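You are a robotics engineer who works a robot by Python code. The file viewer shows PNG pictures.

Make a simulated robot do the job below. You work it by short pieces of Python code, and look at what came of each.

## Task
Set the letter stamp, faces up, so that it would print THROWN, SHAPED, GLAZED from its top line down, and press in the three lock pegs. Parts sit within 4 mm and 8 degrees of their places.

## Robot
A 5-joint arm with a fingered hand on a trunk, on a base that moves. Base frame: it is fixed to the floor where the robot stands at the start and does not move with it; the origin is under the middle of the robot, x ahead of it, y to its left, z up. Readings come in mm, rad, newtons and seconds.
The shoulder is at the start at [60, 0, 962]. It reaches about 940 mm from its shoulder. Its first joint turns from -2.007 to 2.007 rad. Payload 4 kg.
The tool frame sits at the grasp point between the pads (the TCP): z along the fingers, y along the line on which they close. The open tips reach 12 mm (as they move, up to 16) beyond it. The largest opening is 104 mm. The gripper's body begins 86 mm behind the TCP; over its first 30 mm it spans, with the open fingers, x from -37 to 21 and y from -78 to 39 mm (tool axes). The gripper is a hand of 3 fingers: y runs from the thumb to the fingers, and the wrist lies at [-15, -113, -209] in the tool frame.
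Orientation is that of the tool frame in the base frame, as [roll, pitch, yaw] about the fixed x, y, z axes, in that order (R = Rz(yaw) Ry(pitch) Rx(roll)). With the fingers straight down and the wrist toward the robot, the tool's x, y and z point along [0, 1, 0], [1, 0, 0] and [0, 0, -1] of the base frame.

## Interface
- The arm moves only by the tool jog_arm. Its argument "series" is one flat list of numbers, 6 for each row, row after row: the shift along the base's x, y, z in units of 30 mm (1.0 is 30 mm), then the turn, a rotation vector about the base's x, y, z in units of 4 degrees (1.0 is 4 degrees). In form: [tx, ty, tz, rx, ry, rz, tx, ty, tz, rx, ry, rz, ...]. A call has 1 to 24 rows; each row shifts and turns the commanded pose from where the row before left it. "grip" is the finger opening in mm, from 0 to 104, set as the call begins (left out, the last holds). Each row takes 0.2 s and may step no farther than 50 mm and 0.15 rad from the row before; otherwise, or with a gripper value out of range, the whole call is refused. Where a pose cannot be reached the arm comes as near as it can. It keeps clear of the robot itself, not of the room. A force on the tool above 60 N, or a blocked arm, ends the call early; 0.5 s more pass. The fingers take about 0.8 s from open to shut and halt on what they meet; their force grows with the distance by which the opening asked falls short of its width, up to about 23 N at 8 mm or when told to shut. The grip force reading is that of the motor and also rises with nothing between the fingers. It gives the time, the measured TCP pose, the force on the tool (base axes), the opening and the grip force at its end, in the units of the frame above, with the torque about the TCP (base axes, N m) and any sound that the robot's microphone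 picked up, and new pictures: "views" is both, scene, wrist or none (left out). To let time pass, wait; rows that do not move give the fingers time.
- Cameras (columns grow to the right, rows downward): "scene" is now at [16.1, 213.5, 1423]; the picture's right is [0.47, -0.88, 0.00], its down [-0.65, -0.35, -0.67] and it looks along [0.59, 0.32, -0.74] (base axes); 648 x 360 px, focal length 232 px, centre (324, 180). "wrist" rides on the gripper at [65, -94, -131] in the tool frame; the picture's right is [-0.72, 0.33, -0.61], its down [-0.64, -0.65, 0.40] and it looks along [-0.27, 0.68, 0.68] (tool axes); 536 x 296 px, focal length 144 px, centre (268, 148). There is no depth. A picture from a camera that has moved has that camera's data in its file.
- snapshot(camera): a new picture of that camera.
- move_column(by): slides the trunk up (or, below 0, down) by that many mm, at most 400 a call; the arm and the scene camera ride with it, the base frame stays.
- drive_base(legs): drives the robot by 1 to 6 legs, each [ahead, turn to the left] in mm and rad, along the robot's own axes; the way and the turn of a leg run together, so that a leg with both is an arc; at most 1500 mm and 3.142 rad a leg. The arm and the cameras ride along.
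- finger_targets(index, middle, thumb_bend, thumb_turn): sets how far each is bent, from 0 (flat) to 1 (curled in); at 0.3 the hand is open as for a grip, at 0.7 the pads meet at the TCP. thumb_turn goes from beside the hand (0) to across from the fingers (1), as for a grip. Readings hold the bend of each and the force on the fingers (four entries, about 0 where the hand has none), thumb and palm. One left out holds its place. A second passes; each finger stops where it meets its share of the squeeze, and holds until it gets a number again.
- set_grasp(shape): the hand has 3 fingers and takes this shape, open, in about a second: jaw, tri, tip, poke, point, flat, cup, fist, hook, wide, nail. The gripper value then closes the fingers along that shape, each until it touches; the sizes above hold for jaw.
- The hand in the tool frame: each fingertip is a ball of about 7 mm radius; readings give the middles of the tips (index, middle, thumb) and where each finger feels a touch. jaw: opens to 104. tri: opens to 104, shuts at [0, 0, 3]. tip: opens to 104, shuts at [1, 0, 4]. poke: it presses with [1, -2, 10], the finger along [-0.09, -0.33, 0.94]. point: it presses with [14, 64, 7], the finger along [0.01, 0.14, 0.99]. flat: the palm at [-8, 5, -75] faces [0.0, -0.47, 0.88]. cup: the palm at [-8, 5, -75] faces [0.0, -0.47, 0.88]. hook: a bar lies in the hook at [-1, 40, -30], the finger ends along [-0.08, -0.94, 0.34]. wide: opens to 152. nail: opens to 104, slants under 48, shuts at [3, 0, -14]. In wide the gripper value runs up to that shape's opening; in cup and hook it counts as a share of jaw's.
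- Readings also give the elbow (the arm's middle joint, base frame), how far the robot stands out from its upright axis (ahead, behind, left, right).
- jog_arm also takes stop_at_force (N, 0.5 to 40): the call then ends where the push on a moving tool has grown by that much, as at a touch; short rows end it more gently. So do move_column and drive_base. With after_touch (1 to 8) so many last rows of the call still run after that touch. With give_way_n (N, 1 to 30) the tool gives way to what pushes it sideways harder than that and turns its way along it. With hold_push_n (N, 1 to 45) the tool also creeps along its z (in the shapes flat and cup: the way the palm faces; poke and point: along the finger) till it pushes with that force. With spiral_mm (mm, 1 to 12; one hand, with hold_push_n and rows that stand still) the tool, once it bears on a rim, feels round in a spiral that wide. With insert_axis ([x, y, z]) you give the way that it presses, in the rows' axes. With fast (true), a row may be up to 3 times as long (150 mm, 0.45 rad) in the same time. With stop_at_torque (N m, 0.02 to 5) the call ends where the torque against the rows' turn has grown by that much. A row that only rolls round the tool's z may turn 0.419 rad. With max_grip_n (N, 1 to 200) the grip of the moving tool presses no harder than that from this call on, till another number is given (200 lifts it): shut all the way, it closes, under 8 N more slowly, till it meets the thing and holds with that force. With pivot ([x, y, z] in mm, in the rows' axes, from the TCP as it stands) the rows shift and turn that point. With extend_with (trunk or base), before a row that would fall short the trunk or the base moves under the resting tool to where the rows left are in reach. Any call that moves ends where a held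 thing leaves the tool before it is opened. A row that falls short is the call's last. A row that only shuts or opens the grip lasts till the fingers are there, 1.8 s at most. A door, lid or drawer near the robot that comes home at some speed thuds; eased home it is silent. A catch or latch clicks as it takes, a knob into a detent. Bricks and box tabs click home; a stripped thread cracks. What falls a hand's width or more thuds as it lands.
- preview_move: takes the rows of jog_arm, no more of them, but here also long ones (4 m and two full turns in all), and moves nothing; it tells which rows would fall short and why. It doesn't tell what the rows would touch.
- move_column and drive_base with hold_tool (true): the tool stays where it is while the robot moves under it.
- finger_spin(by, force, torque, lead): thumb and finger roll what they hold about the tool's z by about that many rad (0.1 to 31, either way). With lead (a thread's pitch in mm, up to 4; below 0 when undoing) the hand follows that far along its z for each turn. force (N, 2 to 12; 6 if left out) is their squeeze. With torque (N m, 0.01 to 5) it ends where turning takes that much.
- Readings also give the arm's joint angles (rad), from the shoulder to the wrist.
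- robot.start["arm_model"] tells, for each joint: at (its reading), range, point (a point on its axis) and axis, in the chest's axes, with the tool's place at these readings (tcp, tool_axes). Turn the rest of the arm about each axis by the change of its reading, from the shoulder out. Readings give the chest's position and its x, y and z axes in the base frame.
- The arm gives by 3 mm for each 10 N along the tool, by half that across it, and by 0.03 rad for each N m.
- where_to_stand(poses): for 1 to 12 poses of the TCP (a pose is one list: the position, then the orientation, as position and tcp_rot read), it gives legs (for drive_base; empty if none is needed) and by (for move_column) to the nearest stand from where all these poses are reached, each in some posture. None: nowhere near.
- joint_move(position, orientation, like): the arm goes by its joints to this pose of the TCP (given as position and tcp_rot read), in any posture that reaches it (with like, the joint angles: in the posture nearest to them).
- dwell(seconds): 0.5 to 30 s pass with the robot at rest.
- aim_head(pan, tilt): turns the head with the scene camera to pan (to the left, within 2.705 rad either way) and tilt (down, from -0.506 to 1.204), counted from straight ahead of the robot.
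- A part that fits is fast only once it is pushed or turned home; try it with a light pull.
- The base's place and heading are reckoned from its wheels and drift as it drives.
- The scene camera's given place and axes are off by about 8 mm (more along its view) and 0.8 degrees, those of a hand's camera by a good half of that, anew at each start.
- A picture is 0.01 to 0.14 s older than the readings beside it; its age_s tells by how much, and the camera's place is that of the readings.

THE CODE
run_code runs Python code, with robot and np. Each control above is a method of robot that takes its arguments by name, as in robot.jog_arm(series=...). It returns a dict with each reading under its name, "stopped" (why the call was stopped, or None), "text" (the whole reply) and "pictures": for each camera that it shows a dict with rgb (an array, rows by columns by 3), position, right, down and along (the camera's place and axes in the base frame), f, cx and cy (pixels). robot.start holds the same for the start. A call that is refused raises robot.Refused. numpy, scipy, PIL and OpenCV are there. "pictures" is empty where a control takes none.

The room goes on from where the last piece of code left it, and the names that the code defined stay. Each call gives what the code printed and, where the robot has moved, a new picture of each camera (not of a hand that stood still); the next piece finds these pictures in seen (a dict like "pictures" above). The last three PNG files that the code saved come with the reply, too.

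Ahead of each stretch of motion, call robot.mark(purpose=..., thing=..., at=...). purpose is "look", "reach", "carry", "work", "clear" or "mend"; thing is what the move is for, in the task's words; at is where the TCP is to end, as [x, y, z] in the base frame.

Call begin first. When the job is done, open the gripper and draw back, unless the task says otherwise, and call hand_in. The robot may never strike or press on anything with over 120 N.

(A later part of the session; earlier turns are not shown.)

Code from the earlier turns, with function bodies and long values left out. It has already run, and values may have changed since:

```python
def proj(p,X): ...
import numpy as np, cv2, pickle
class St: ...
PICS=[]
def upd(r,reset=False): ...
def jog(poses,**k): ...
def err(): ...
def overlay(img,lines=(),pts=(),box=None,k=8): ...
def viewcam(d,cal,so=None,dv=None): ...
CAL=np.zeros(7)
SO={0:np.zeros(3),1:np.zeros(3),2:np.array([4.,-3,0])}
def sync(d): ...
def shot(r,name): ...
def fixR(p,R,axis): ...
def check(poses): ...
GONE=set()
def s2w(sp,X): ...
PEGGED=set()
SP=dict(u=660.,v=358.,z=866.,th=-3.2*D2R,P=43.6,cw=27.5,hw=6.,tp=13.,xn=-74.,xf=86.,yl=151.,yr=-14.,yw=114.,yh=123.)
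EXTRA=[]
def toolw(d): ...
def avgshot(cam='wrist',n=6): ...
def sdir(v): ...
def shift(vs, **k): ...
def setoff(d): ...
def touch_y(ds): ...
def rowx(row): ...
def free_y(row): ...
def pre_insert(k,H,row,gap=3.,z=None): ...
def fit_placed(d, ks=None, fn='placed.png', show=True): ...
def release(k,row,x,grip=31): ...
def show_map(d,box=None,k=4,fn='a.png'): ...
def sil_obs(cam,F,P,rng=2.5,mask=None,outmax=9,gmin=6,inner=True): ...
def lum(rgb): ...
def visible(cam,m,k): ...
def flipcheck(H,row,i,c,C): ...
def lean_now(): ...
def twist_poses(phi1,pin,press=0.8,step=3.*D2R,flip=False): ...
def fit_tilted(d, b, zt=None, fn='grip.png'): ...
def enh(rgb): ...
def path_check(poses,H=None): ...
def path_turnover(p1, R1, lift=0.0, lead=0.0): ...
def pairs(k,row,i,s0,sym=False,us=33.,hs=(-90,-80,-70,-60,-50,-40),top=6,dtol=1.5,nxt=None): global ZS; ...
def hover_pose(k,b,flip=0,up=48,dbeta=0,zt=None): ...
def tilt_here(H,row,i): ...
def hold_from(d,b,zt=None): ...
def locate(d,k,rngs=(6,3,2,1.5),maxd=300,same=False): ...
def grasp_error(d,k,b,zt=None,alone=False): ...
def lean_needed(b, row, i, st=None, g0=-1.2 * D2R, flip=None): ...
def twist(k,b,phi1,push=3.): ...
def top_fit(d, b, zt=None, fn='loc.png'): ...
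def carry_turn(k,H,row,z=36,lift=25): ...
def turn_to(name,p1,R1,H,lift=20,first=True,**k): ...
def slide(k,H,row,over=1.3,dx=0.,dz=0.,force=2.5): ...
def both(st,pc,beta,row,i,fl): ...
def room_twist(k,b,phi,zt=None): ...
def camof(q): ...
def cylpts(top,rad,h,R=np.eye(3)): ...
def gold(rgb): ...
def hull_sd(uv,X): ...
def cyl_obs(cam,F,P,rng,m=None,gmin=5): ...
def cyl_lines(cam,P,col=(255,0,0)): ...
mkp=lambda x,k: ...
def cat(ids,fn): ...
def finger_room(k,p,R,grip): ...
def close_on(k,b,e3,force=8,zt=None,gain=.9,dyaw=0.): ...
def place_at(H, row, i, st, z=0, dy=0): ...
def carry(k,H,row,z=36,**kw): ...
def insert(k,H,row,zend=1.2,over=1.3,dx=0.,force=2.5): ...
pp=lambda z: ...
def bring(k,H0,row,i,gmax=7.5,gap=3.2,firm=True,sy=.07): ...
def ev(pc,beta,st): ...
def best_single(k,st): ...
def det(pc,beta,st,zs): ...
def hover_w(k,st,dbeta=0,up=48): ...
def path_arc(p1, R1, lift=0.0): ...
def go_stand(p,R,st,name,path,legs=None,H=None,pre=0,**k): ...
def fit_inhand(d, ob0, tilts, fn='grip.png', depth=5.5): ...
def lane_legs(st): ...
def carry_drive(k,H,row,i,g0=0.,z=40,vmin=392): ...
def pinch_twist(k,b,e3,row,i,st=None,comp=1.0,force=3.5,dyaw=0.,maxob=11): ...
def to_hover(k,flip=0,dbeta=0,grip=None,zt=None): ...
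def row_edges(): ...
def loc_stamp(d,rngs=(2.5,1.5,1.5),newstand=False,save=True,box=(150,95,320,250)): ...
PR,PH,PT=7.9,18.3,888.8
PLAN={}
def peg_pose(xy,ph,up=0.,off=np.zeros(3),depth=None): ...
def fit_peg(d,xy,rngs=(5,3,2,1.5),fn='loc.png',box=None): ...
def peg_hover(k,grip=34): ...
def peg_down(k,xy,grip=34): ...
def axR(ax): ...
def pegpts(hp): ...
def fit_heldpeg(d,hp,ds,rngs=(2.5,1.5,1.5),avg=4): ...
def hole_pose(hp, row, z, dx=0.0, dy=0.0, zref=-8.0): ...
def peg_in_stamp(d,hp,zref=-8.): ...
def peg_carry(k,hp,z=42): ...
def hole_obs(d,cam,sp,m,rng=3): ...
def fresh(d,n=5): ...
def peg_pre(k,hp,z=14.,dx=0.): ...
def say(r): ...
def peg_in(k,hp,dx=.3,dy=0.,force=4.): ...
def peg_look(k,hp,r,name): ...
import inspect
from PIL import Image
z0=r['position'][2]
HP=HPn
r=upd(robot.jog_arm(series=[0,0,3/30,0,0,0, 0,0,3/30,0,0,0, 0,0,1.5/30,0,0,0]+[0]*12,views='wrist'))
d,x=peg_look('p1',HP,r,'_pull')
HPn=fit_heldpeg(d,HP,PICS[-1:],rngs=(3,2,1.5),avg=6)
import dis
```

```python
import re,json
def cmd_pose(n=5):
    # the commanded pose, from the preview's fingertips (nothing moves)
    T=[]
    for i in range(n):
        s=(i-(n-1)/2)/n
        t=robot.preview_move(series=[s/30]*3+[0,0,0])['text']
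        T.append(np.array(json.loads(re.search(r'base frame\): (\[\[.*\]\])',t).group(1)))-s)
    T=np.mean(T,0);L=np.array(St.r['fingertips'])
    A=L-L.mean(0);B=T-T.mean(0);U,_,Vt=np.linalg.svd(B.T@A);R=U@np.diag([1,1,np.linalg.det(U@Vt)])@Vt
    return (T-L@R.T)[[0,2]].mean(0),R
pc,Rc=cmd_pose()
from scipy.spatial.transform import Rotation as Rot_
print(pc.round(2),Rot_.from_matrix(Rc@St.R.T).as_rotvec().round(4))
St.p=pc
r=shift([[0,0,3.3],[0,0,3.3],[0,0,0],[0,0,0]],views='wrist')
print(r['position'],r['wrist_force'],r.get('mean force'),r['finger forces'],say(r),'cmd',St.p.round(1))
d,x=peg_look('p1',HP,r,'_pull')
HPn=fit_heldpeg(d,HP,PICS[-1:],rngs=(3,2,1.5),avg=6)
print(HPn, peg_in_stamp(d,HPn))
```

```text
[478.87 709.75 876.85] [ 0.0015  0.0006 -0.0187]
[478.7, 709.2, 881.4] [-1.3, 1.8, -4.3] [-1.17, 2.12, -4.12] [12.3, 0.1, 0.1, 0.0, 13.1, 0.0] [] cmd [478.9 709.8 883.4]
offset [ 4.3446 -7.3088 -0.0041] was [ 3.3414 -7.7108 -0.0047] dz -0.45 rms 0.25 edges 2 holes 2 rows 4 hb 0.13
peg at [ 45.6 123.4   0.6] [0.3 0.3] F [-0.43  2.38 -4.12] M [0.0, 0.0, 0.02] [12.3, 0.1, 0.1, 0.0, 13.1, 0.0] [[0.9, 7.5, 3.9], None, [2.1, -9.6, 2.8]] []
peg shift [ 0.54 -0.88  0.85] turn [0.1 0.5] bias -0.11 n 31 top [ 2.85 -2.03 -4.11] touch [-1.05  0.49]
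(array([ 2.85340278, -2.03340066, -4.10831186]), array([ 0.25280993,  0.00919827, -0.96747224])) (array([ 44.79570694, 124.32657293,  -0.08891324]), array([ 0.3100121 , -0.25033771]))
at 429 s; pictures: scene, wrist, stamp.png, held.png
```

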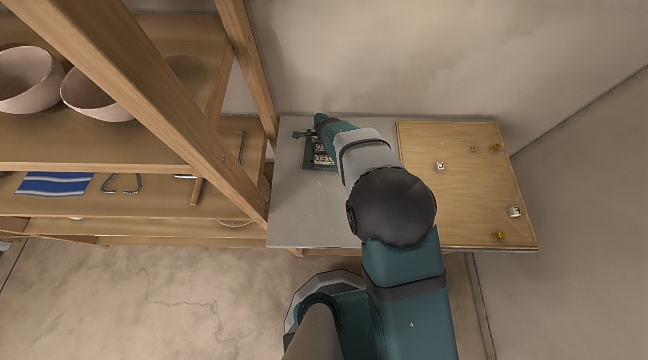

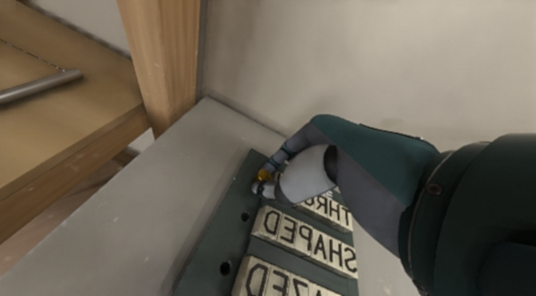

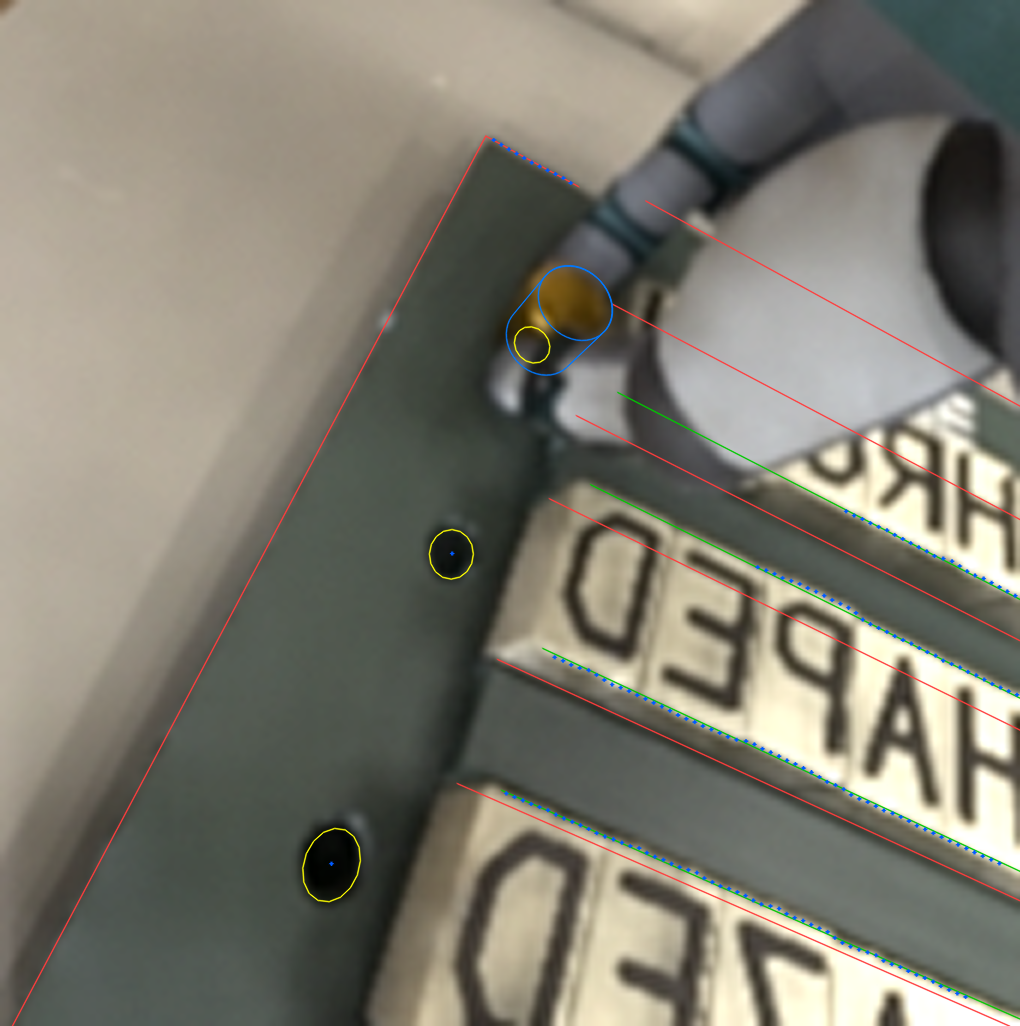

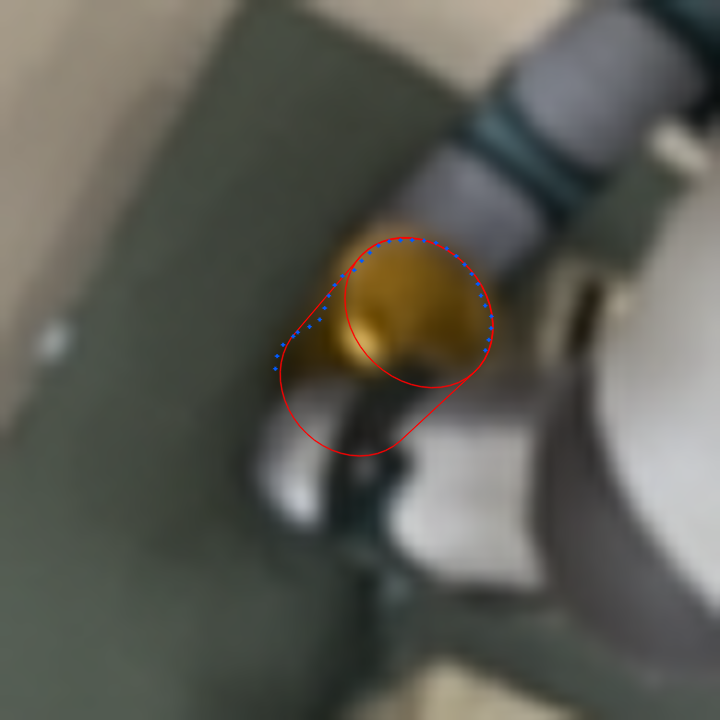

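```python
HP=HPn
pc,Rc=cmd_pose(10);print(pc.round(2),St.p.round(2),Rot_.from_matrix(Rc@St.R.T).as_rotvec().round(4))
Rold=St.R.copy();St.p=pc;St.R=Rc
def peg_release(k,up=36,grip=25,R=None):
    p=St.p.copy();R=St.R.copy() if R is None else R
    robot.mark(purpose='clear',thing='lock peg',at=(p+[0,0,up]).round().tolist())
    P=[]
    for z in(-1.5,-1.5,1,8,21,up):
        q=p+[0,0,z];P.append((q,fixR(q,R,sdir([1,0,0]))))
    assert check(P)
    r=jog(P,grip=grip,views='wrist');print(r['stopped'],r['position'],r['wrist_force'],r['finger forces'],say(r));err()
    PEGGED.add({1:1,2:0,3:-1}[int(k[1])]) if isinstance(PEGGED,set) else PEGGED.append({1:1,2:0,3:-1}[int(k[1])])
    return r
print(type(PEGGED),PLAN,type(EXTRA),EXTRA if len(str(EXTRA))<200 else len(EXTRA))
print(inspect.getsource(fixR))
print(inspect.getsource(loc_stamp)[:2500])
```

```text
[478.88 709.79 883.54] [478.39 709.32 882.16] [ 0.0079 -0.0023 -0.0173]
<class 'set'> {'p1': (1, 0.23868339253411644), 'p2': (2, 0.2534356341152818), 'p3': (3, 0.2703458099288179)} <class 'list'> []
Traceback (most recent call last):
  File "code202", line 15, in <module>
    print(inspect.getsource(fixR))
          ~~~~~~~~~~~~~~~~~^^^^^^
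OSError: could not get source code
at 429 s; pictures: scene, wrist
```

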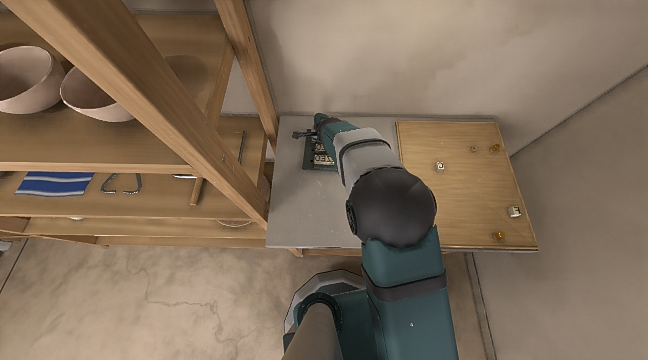

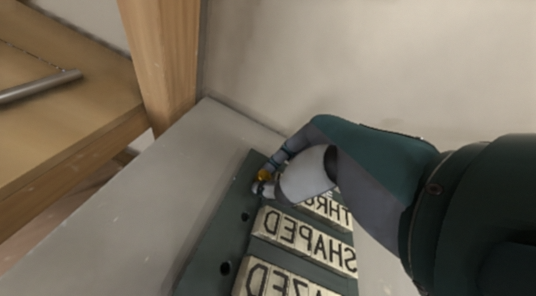

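```python
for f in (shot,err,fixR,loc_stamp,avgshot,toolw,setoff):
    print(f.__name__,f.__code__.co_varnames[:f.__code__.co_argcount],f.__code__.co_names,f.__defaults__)
dis.dis(upd)
dis.dis(shot)
```

```text
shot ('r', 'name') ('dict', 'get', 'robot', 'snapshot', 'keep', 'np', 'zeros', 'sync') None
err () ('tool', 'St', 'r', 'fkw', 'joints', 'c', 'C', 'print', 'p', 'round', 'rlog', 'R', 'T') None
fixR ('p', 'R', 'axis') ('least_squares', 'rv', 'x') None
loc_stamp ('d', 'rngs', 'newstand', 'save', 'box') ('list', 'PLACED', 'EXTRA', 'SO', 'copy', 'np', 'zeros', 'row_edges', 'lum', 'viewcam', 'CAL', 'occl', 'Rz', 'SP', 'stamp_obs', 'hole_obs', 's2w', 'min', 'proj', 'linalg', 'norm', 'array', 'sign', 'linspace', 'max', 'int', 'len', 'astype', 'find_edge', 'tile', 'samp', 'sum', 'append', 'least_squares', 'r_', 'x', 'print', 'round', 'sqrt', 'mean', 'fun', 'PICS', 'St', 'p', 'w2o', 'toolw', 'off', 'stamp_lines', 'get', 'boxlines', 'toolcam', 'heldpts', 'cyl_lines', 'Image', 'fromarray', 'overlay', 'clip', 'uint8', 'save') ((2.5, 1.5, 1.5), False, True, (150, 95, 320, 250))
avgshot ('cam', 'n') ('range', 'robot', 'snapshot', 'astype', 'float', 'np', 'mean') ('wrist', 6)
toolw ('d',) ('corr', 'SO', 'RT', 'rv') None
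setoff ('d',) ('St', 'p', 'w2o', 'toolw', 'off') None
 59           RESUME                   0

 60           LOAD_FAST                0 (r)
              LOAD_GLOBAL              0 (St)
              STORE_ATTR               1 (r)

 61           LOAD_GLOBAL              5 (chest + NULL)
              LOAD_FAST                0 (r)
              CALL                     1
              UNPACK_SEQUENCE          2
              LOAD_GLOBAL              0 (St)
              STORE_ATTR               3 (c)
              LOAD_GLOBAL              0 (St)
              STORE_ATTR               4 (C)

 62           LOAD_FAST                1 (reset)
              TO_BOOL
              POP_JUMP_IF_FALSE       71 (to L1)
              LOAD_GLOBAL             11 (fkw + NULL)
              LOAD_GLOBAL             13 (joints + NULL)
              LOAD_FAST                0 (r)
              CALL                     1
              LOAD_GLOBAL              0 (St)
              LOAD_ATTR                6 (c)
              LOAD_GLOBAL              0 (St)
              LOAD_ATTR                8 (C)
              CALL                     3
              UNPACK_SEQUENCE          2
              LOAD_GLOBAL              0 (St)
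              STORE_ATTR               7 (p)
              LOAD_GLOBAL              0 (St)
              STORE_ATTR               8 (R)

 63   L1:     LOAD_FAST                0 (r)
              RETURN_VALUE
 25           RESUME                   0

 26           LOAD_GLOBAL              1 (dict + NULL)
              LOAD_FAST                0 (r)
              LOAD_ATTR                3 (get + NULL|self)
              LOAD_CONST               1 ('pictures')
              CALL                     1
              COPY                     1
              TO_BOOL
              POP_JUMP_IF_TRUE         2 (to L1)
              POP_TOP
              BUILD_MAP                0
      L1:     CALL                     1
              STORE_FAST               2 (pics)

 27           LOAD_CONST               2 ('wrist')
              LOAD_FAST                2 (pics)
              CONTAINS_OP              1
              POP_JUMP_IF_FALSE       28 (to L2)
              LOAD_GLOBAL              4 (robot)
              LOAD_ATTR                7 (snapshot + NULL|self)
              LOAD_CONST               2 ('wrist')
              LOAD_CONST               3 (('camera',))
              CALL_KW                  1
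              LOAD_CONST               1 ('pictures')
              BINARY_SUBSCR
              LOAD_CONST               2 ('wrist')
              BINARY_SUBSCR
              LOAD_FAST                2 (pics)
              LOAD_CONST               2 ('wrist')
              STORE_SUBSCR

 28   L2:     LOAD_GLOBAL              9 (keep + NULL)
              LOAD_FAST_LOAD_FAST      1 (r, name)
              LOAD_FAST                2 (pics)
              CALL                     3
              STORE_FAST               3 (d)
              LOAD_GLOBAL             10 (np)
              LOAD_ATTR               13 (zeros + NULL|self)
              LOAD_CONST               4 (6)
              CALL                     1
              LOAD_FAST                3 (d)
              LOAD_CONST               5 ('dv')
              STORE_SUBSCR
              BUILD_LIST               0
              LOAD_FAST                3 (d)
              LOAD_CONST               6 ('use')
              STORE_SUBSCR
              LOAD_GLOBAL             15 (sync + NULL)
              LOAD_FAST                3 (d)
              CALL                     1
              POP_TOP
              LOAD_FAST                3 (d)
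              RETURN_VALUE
at 429 s; pictures: none, as the robot has not moved
```

```python
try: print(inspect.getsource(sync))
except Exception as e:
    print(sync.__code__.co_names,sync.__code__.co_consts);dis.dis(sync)
print(globals().get('sync').__code__.co_filename)
```

```text
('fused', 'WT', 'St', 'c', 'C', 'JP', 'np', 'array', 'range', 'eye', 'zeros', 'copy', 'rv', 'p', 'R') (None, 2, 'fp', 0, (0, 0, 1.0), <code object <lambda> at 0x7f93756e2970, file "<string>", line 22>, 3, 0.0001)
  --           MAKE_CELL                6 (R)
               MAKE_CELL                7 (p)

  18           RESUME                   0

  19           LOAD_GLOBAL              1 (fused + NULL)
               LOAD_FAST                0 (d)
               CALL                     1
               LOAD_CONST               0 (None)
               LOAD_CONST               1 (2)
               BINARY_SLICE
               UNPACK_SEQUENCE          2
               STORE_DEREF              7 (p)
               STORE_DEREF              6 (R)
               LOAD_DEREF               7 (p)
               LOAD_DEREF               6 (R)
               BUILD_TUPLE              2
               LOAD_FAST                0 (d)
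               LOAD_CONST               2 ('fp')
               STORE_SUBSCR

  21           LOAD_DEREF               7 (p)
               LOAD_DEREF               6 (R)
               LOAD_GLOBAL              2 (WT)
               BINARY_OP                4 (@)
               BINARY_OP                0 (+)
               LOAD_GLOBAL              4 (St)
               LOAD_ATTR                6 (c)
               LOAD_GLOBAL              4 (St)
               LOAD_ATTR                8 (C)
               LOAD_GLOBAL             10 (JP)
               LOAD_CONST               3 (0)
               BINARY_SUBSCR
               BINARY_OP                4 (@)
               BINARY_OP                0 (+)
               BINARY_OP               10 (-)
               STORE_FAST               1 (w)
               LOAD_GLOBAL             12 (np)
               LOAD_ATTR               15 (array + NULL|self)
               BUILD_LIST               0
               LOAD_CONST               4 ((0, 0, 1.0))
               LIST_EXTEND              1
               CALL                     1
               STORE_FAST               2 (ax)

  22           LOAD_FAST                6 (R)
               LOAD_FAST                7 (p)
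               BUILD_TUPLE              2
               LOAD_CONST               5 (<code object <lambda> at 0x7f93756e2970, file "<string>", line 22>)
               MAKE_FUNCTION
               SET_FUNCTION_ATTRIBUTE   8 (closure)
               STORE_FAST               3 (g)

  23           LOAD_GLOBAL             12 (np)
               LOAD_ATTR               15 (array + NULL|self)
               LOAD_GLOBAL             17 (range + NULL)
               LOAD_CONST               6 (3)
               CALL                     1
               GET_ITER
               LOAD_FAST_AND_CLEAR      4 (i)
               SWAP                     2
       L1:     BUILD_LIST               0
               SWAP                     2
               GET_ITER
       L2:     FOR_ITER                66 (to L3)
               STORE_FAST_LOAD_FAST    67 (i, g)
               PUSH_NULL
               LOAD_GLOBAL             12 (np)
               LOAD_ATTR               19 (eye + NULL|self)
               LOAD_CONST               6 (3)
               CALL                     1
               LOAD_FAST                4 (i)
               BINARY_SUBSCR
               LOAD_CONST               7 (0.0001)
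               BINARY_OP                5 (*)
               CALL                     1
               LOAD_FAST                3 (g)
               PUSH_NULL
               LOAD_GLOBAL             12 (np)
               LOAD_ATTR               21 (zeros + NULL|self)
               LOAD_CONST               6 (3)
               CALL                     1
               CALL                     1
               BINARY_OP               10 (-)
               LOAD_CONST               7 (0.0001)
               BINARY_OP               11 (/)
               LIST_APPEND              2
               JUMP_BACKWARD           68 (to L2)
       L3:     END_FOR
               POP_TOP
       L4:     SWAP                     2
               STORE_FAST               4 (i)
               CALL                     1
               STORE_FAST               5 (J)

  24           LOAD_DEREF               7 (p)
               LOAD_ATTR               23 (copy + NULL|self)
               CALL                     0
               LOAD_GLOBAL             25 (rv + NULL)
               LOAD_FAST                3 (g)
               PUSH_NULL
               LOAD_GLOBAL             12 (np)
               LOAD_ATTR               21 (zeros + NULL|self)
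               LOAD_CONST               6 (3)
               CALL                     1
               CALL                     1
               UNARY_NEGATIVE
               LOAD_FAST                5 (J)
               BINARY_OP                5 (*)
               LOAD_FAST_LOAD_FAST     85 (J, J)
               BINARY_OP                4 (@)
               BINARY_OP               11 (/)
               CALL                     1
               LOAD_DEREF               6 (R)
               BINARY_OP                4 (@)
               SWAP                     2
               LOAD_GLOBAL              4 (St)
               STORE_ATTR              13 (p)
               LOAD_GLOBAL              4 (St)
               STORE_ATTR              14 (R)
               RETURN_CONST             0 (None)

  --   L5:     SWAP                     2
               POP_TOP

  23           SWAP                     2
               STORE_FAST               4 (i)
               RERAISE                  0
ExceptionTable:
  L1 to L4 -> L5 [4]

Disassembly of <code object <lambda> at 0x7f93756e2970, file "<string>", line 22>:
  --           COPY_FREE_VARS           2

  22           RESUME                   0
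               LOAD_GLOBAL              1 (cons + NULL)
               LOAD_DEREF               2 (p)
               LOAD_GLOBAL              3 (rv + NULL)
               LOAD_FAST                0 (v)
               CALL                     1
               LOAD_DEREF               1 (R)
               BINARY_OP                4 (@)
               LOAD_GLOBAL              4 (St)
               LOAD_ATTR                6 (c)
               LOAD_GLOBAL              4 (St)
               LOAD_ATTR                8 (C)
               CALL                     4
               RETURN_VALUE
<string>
at 429 s; pictures: none, as the robot has not moved
```

```python
St.R=Rold.copy();St.p=np.array([478.39,709.32,883.4])
r=peg_release('p1')
EXTRA.append(cylpts(s2w(SP,[rowx(1),SP['yh'],PH]),PR,PH))
d=fresh(shot(r,'p1_left'),4);print(PEGGED)
loc_stamp(d,box=(170,125,340,296))
xs=s2w(SP,[rowx(1),SP['yh'],PH]);print(xs)
im=d['pics']['wrist']['rgb'];cam=viewcam(d,CAL,SO[d['stand']],d['dv']);uv=proj(cam,xs)
Image.fromarray(overlay(np.clip(im*1.5,0,255).astype(np.uint8),cyl_lines(cam,EXTRA[-1]),np.zeros((0,2)),(uv[0]-40,uv[1]-35,uv[0]+40,uv[1]+45),10)).save('peg.png')
```

```text
None [480.0, 710.6, 918.1] [0.9, -0.1, -1.0] [0.0, 0.0, 0.0, 0.1, 0.1, 0.1] []
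read-cmd [ 1.6  1.3 -1.3] [ 0.0018 -0.0018 -0.0013] fk-cmd [ 0.7 -1.2 -0.6] [-0.     -0.0003 -0.0015]
{1}
offset [ 3.9251 -6.9022 -0.0044] was [ 4.3446 -7.3088 -0.0041] dz 0.31 rms 0.31 edges 3 holes 2 rows 4 hb 0.09
[708.44493663 478.1232445  886.49205268]
at 431 s; pictures: scene, wrist, stamp.png, peg.png
```

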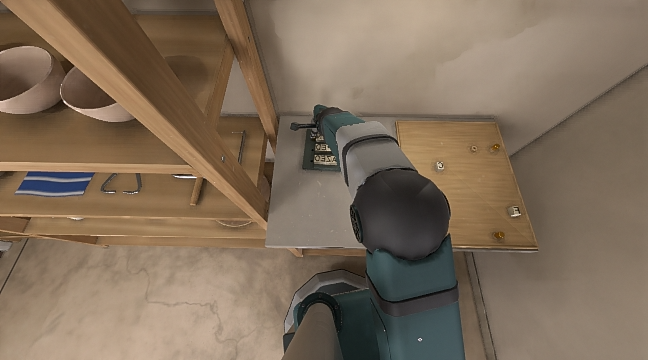

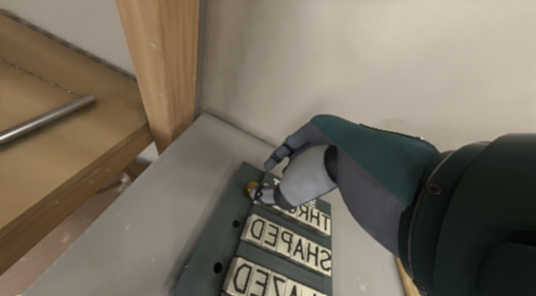

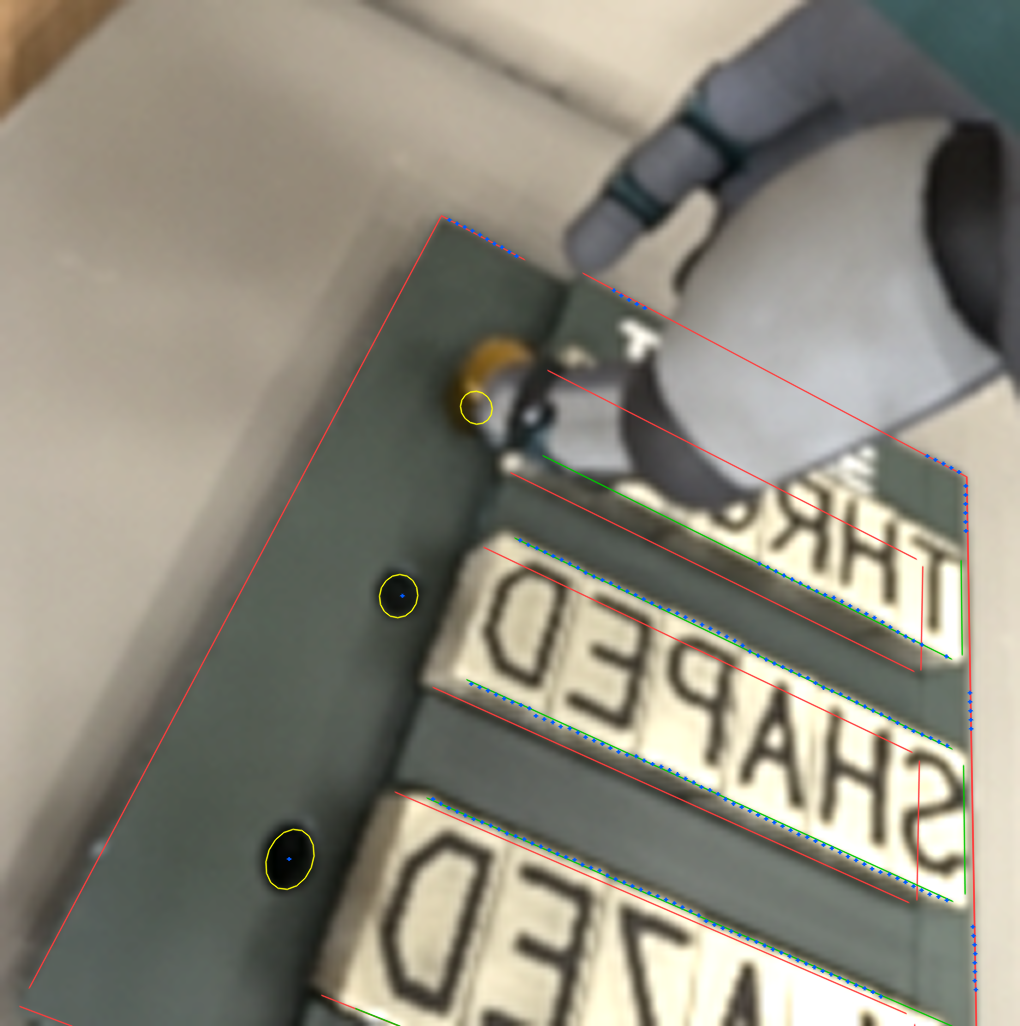

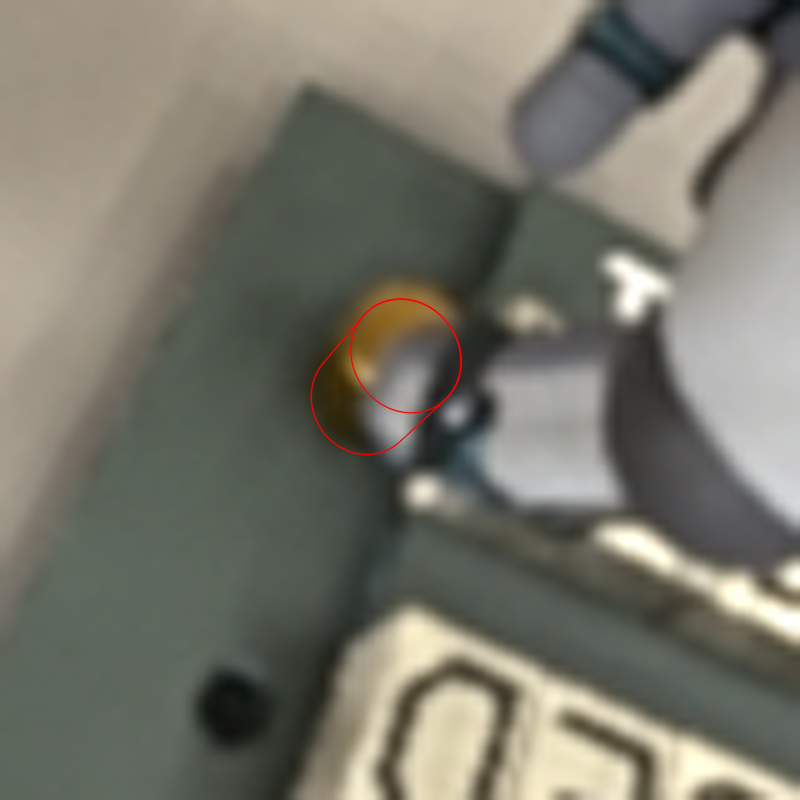

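```python
SOS=SO[St.stand].copy();print(SOS)
d,xy=peg_hover('p2')
```

```text
[ 3.92508493 -6.9022262  -0.00437986]
rows 17 clear 56.0 lowest 917.0
read-cmd [0.2 0.7 2.1] [ 0.0007  0.0037 -0.0004] fk-cmd [-0.5 -0.   2.1] [0.0004 0.0057 0.001 ]
peg [ 677.3 -157.4] map [ 679.9 -155.6] bias 0.13 n 21 rms 0.18
at 435 s; pictures: scene, wrist, loc.png
```

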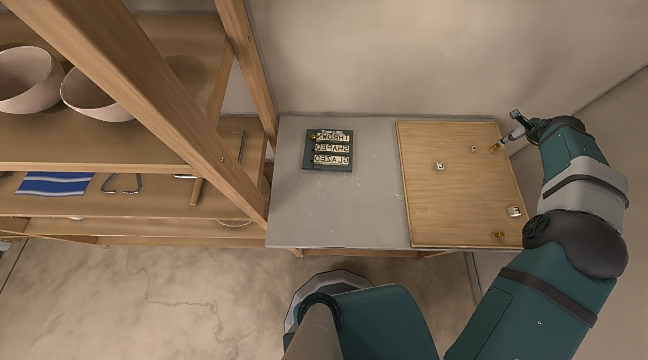

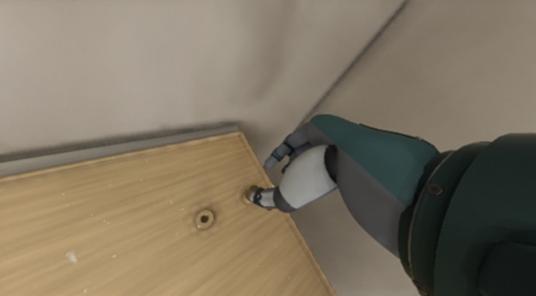

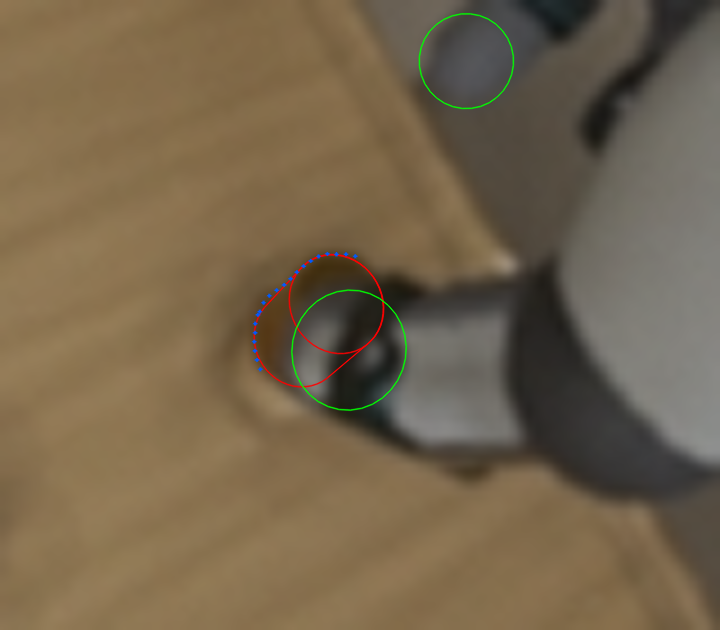

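```python
d,xy,e3=peg_down('p2',xy)
```

```text
read-cmd [ 0.4  1.4 -2.7] [-0.0026 -0.0013  0.0018] fk-cmd [-0.9  0.6 -4.2] [-0.001  -0.0002  0.0017]
peg [ 676.2 -156.4] map [ 677.3 -157.4] bias -0.03 n 41 rms 0.18
pinch error (along, across, up) [-0.68 -2.03  2.9 ] tips [0.8, 22.9, 4.1] [-0.1, -25.3, 3.2] lean [ 14.5  -0.1 -33.5]
at 436 s; pictures: scene, wrist, loc.png
```

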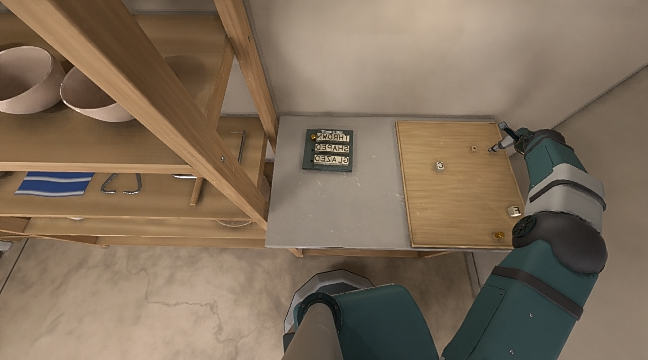

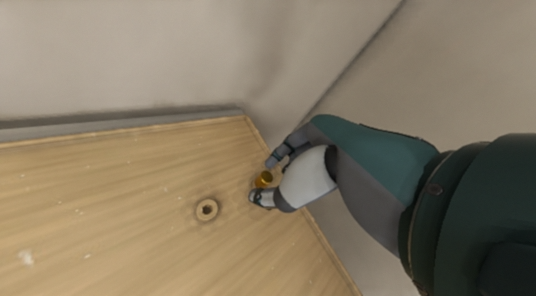

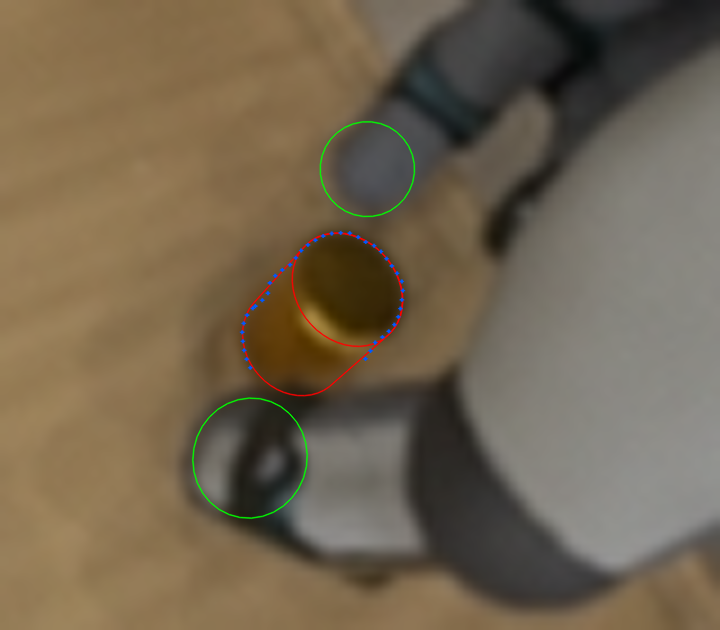

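```python
d=close_on('p2',None,e3+[0,0,-.3],force=14,gain=.95); d['dv'][2]=.5
xy=fit_peg(d,xy,rngs=(3,2,1.5))
p,R=toolw(d); HP=(R.T@(np.r_[xy,PT]-p), R.T@np.array([0,0,1.]))
print(HP, touch_y(PICS[-1:]), d['r']['fingertips'])
```

```text
t 437.3 width 13.9 forces [5.7, 0.0, 0.0, 0.0, 5.5, 0.0] touch [[0.8, 7.0, 3.4], None, [1.0, -8.9, 3.1]] F [-0.6, -0.5, -0.1]
peg [ 675.8 -156.4] map [ 676.2 -156.4] bias 0.03 n 21 rms 0.13
(array([ 2.16250645, -1.62570826, -0.92125778]), array([ 0.2491738 ,  0.00179255, -0.96845712])) (np.float64(-0.9500000000000002), np.float64(0.49244289008980524)) [[0.9, 12.0, 4.2], [-8.5, -2.8, -52.3], [-0.7, -14.3, 3.0]]
at 437 s; pictures: scene, wrist, loc.png
```

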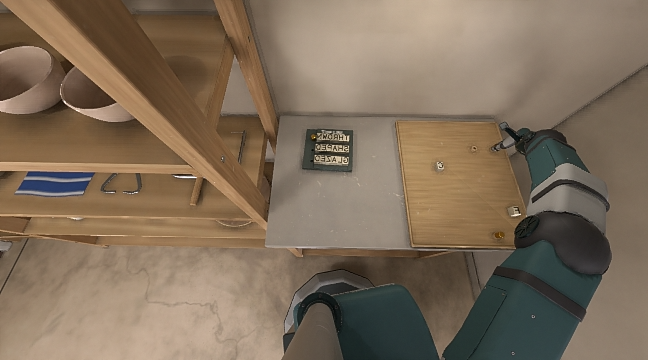

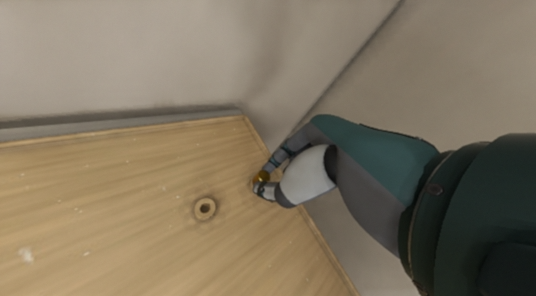

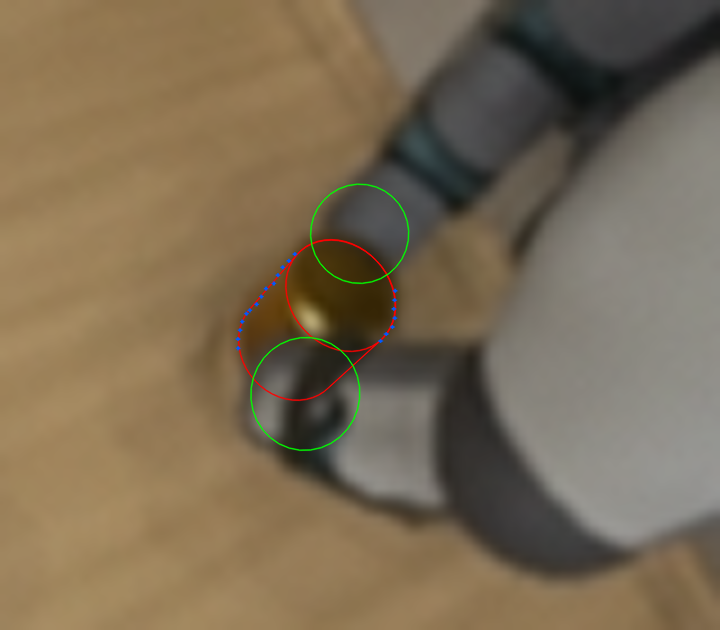

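```python
HP=(np.array([2.1,-1.35,-0.95]),HP[1])
GONE.add('p2')
robot.mark(purpose='carry',thing='lock peg',at=hole_pose(HP,2,10)[0].round().tolist())
p=St.p.copy();R=St.R.copy();P=[]
for z in(2,7,14,22):
    q=p+[0,0,z];P.append((q,fixR(q,R,R[:,1])))
assert check(P)
r=jog(P,grip=0,max_grip_n=14,stop_at_force=8,views='wrist');print(r['stopped'],r['width'],r['finger forces'],r['touch'],r['wrist_force'],r['fingertips'],say(r))
d=shot(r,'p2_lift')
HP2=fit_heldpeg(d,HP,PICS[-2:])
```

```text
None 12.6 [10.0, 0.0, 0.0, 0.0, 9.8, 0.0] [[2.2, 7.1, 3.9], None, [0.8, -8.8, 2.8]] [-0.6, -0.2, 0.1] [[0.9, 12.0, 4.2], [-8.6, -2.4, -57.8], [0.4, -14.0, 2.5]] []
peg shift [ 0.68  0.14 -0.31] turn [ 0.1 -0.5] bias 0.04 n 32 top [ 2.83 -1.2  -1.25] touch [-0.9   0.38]
at 439 s; pictures: scene, wrist, held.png
```

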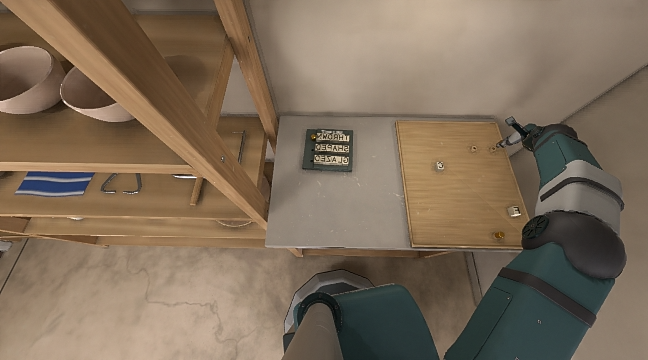

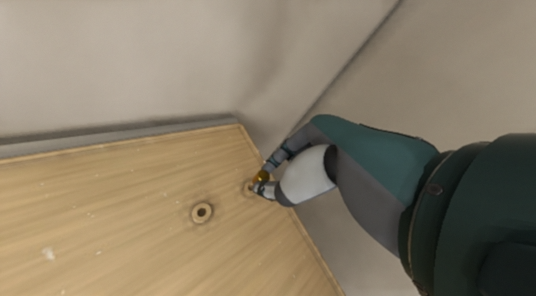

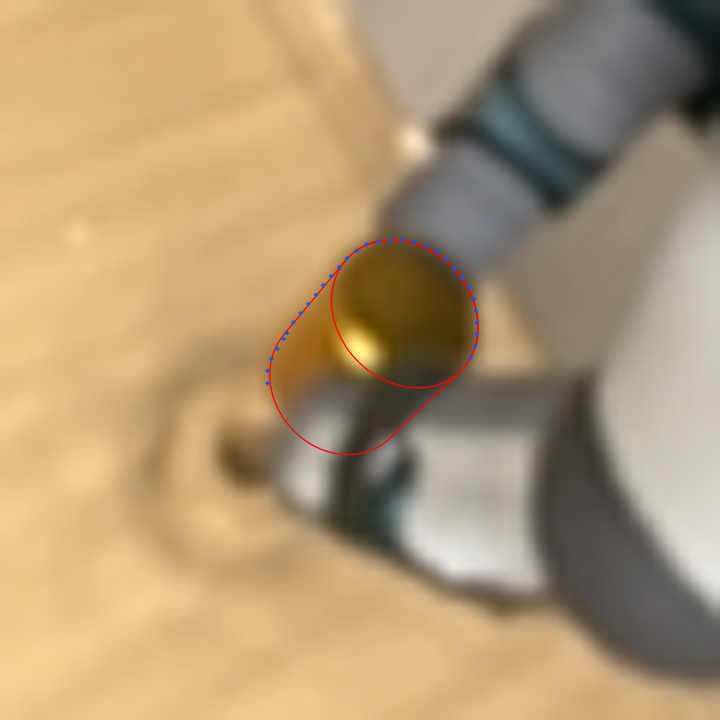

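```python
HP=HP2
SO[St.stand]=SOS.copy(); d=peg_carry('p2',HP)
print(d['r']['finger forces'],d['r']['touch'],d['r']['fingertips'])
HP=fit_heldpeg(d,HP,PICS[-3:]);print(peg_in_stamp(d,HP))
```

```text
pinch heading in the stamp -2.0
offset [ 3.5907 -6.9018 -0.0056] was [ 3.9251 -6.9022 -0.0044] dz -0.08 rms 0.28 edges 2 holes 2 rows 4 hb 0.3
[12.1, 0.1, 0.1, 0.0, 11.9, 0.1] [[1.0, 8.1, 3.9], None, [0.6, -9.8, 2.6]] [[0.9, 12.0, 4.2], [-8.6, -2.4, -57.8], [0.5, -13.9, 1.6]]
peg shift [ 0.34  0.11 -0.6 ] turn [ 0.2 -0.3] bias -0.11 n 29 top [ 3.2  -1.07 -1.85] touch [-0.88  0.33]
(array([  1.33556336, 124.16742704,  43.20883596]), array([0.15056675, 0.26517901]))
at 443 s; pictures: scene, wrist, stamp.png, held.png
```

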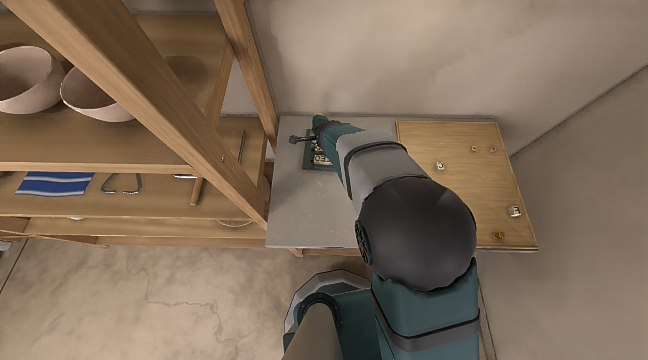

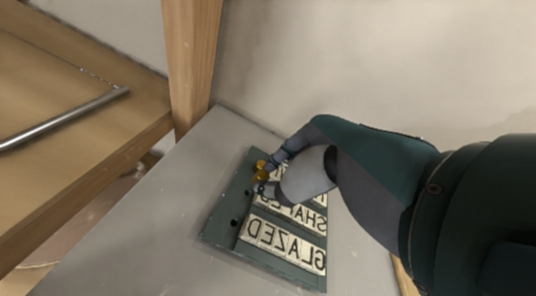

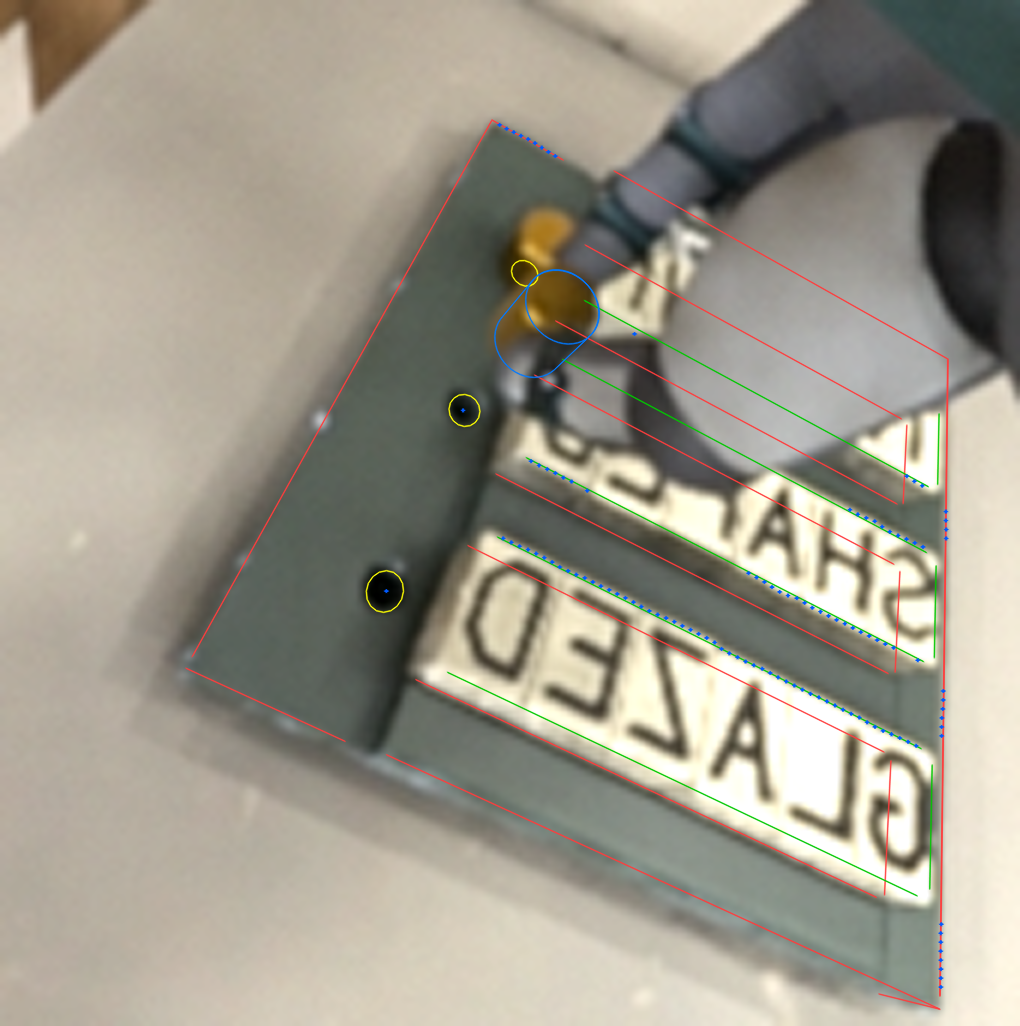

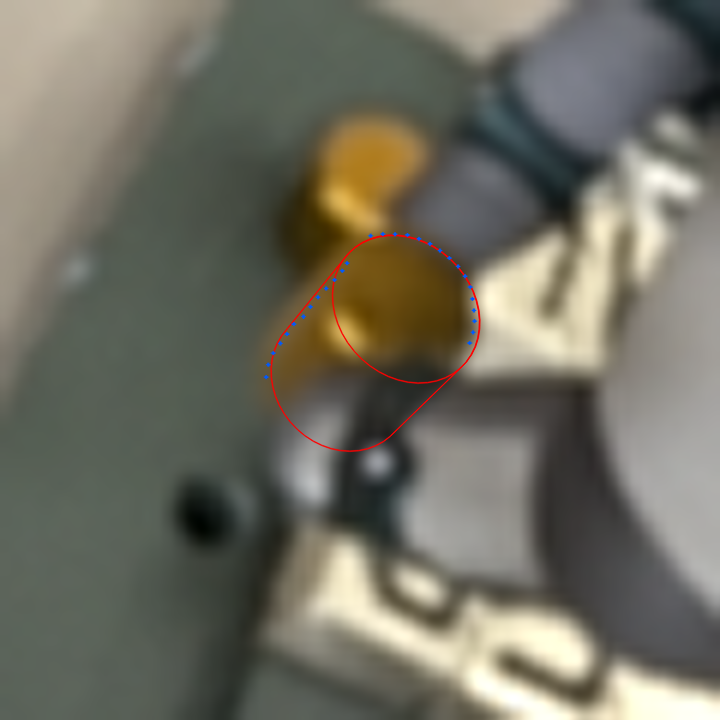

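```python
HP=((HP[0]+HP2[0])/2,(HP[1]+HP2[1])/np.linalg.norm(HP[1]+HP2[1]))
d,HP=peg_pre('p2',HP,z=14.5,dx=.7)
```

```text
read-cmd [-0.9 -0.5  1.7] [-0.0027  0.0024  0.0011] fk-cmd [-2.5  0.4 -0.1] [-0.0003  0.0013  0.002 ]
offset [ 3.8156 -7.2531 -0.0066] was [ 3.5907 -6.9018 -0.0056] dz -0.91 rms 0.25 edges 2 holes 1 rows 4 hb 0.23
peg shift [ 0.26 -0.12 -0.21] turn [ 0.2 -0.2] bias 0.11 n 32 top [ 3.29 -1.24 -1.75] touch [-0.76  0.3 ]
peg at [ -0.4 125.   15.1] [0.3 0.2] F [ 0.7  0.5 -0.5] [12.1, 0.0, 0.0, 0.0, 12.0, 0.0] [[1.1, 8.3, 4.5], None, [1.5, -9.1, 3.1]]
at 444 s; pictures: scene, wrist, stamp.png, held.png
```

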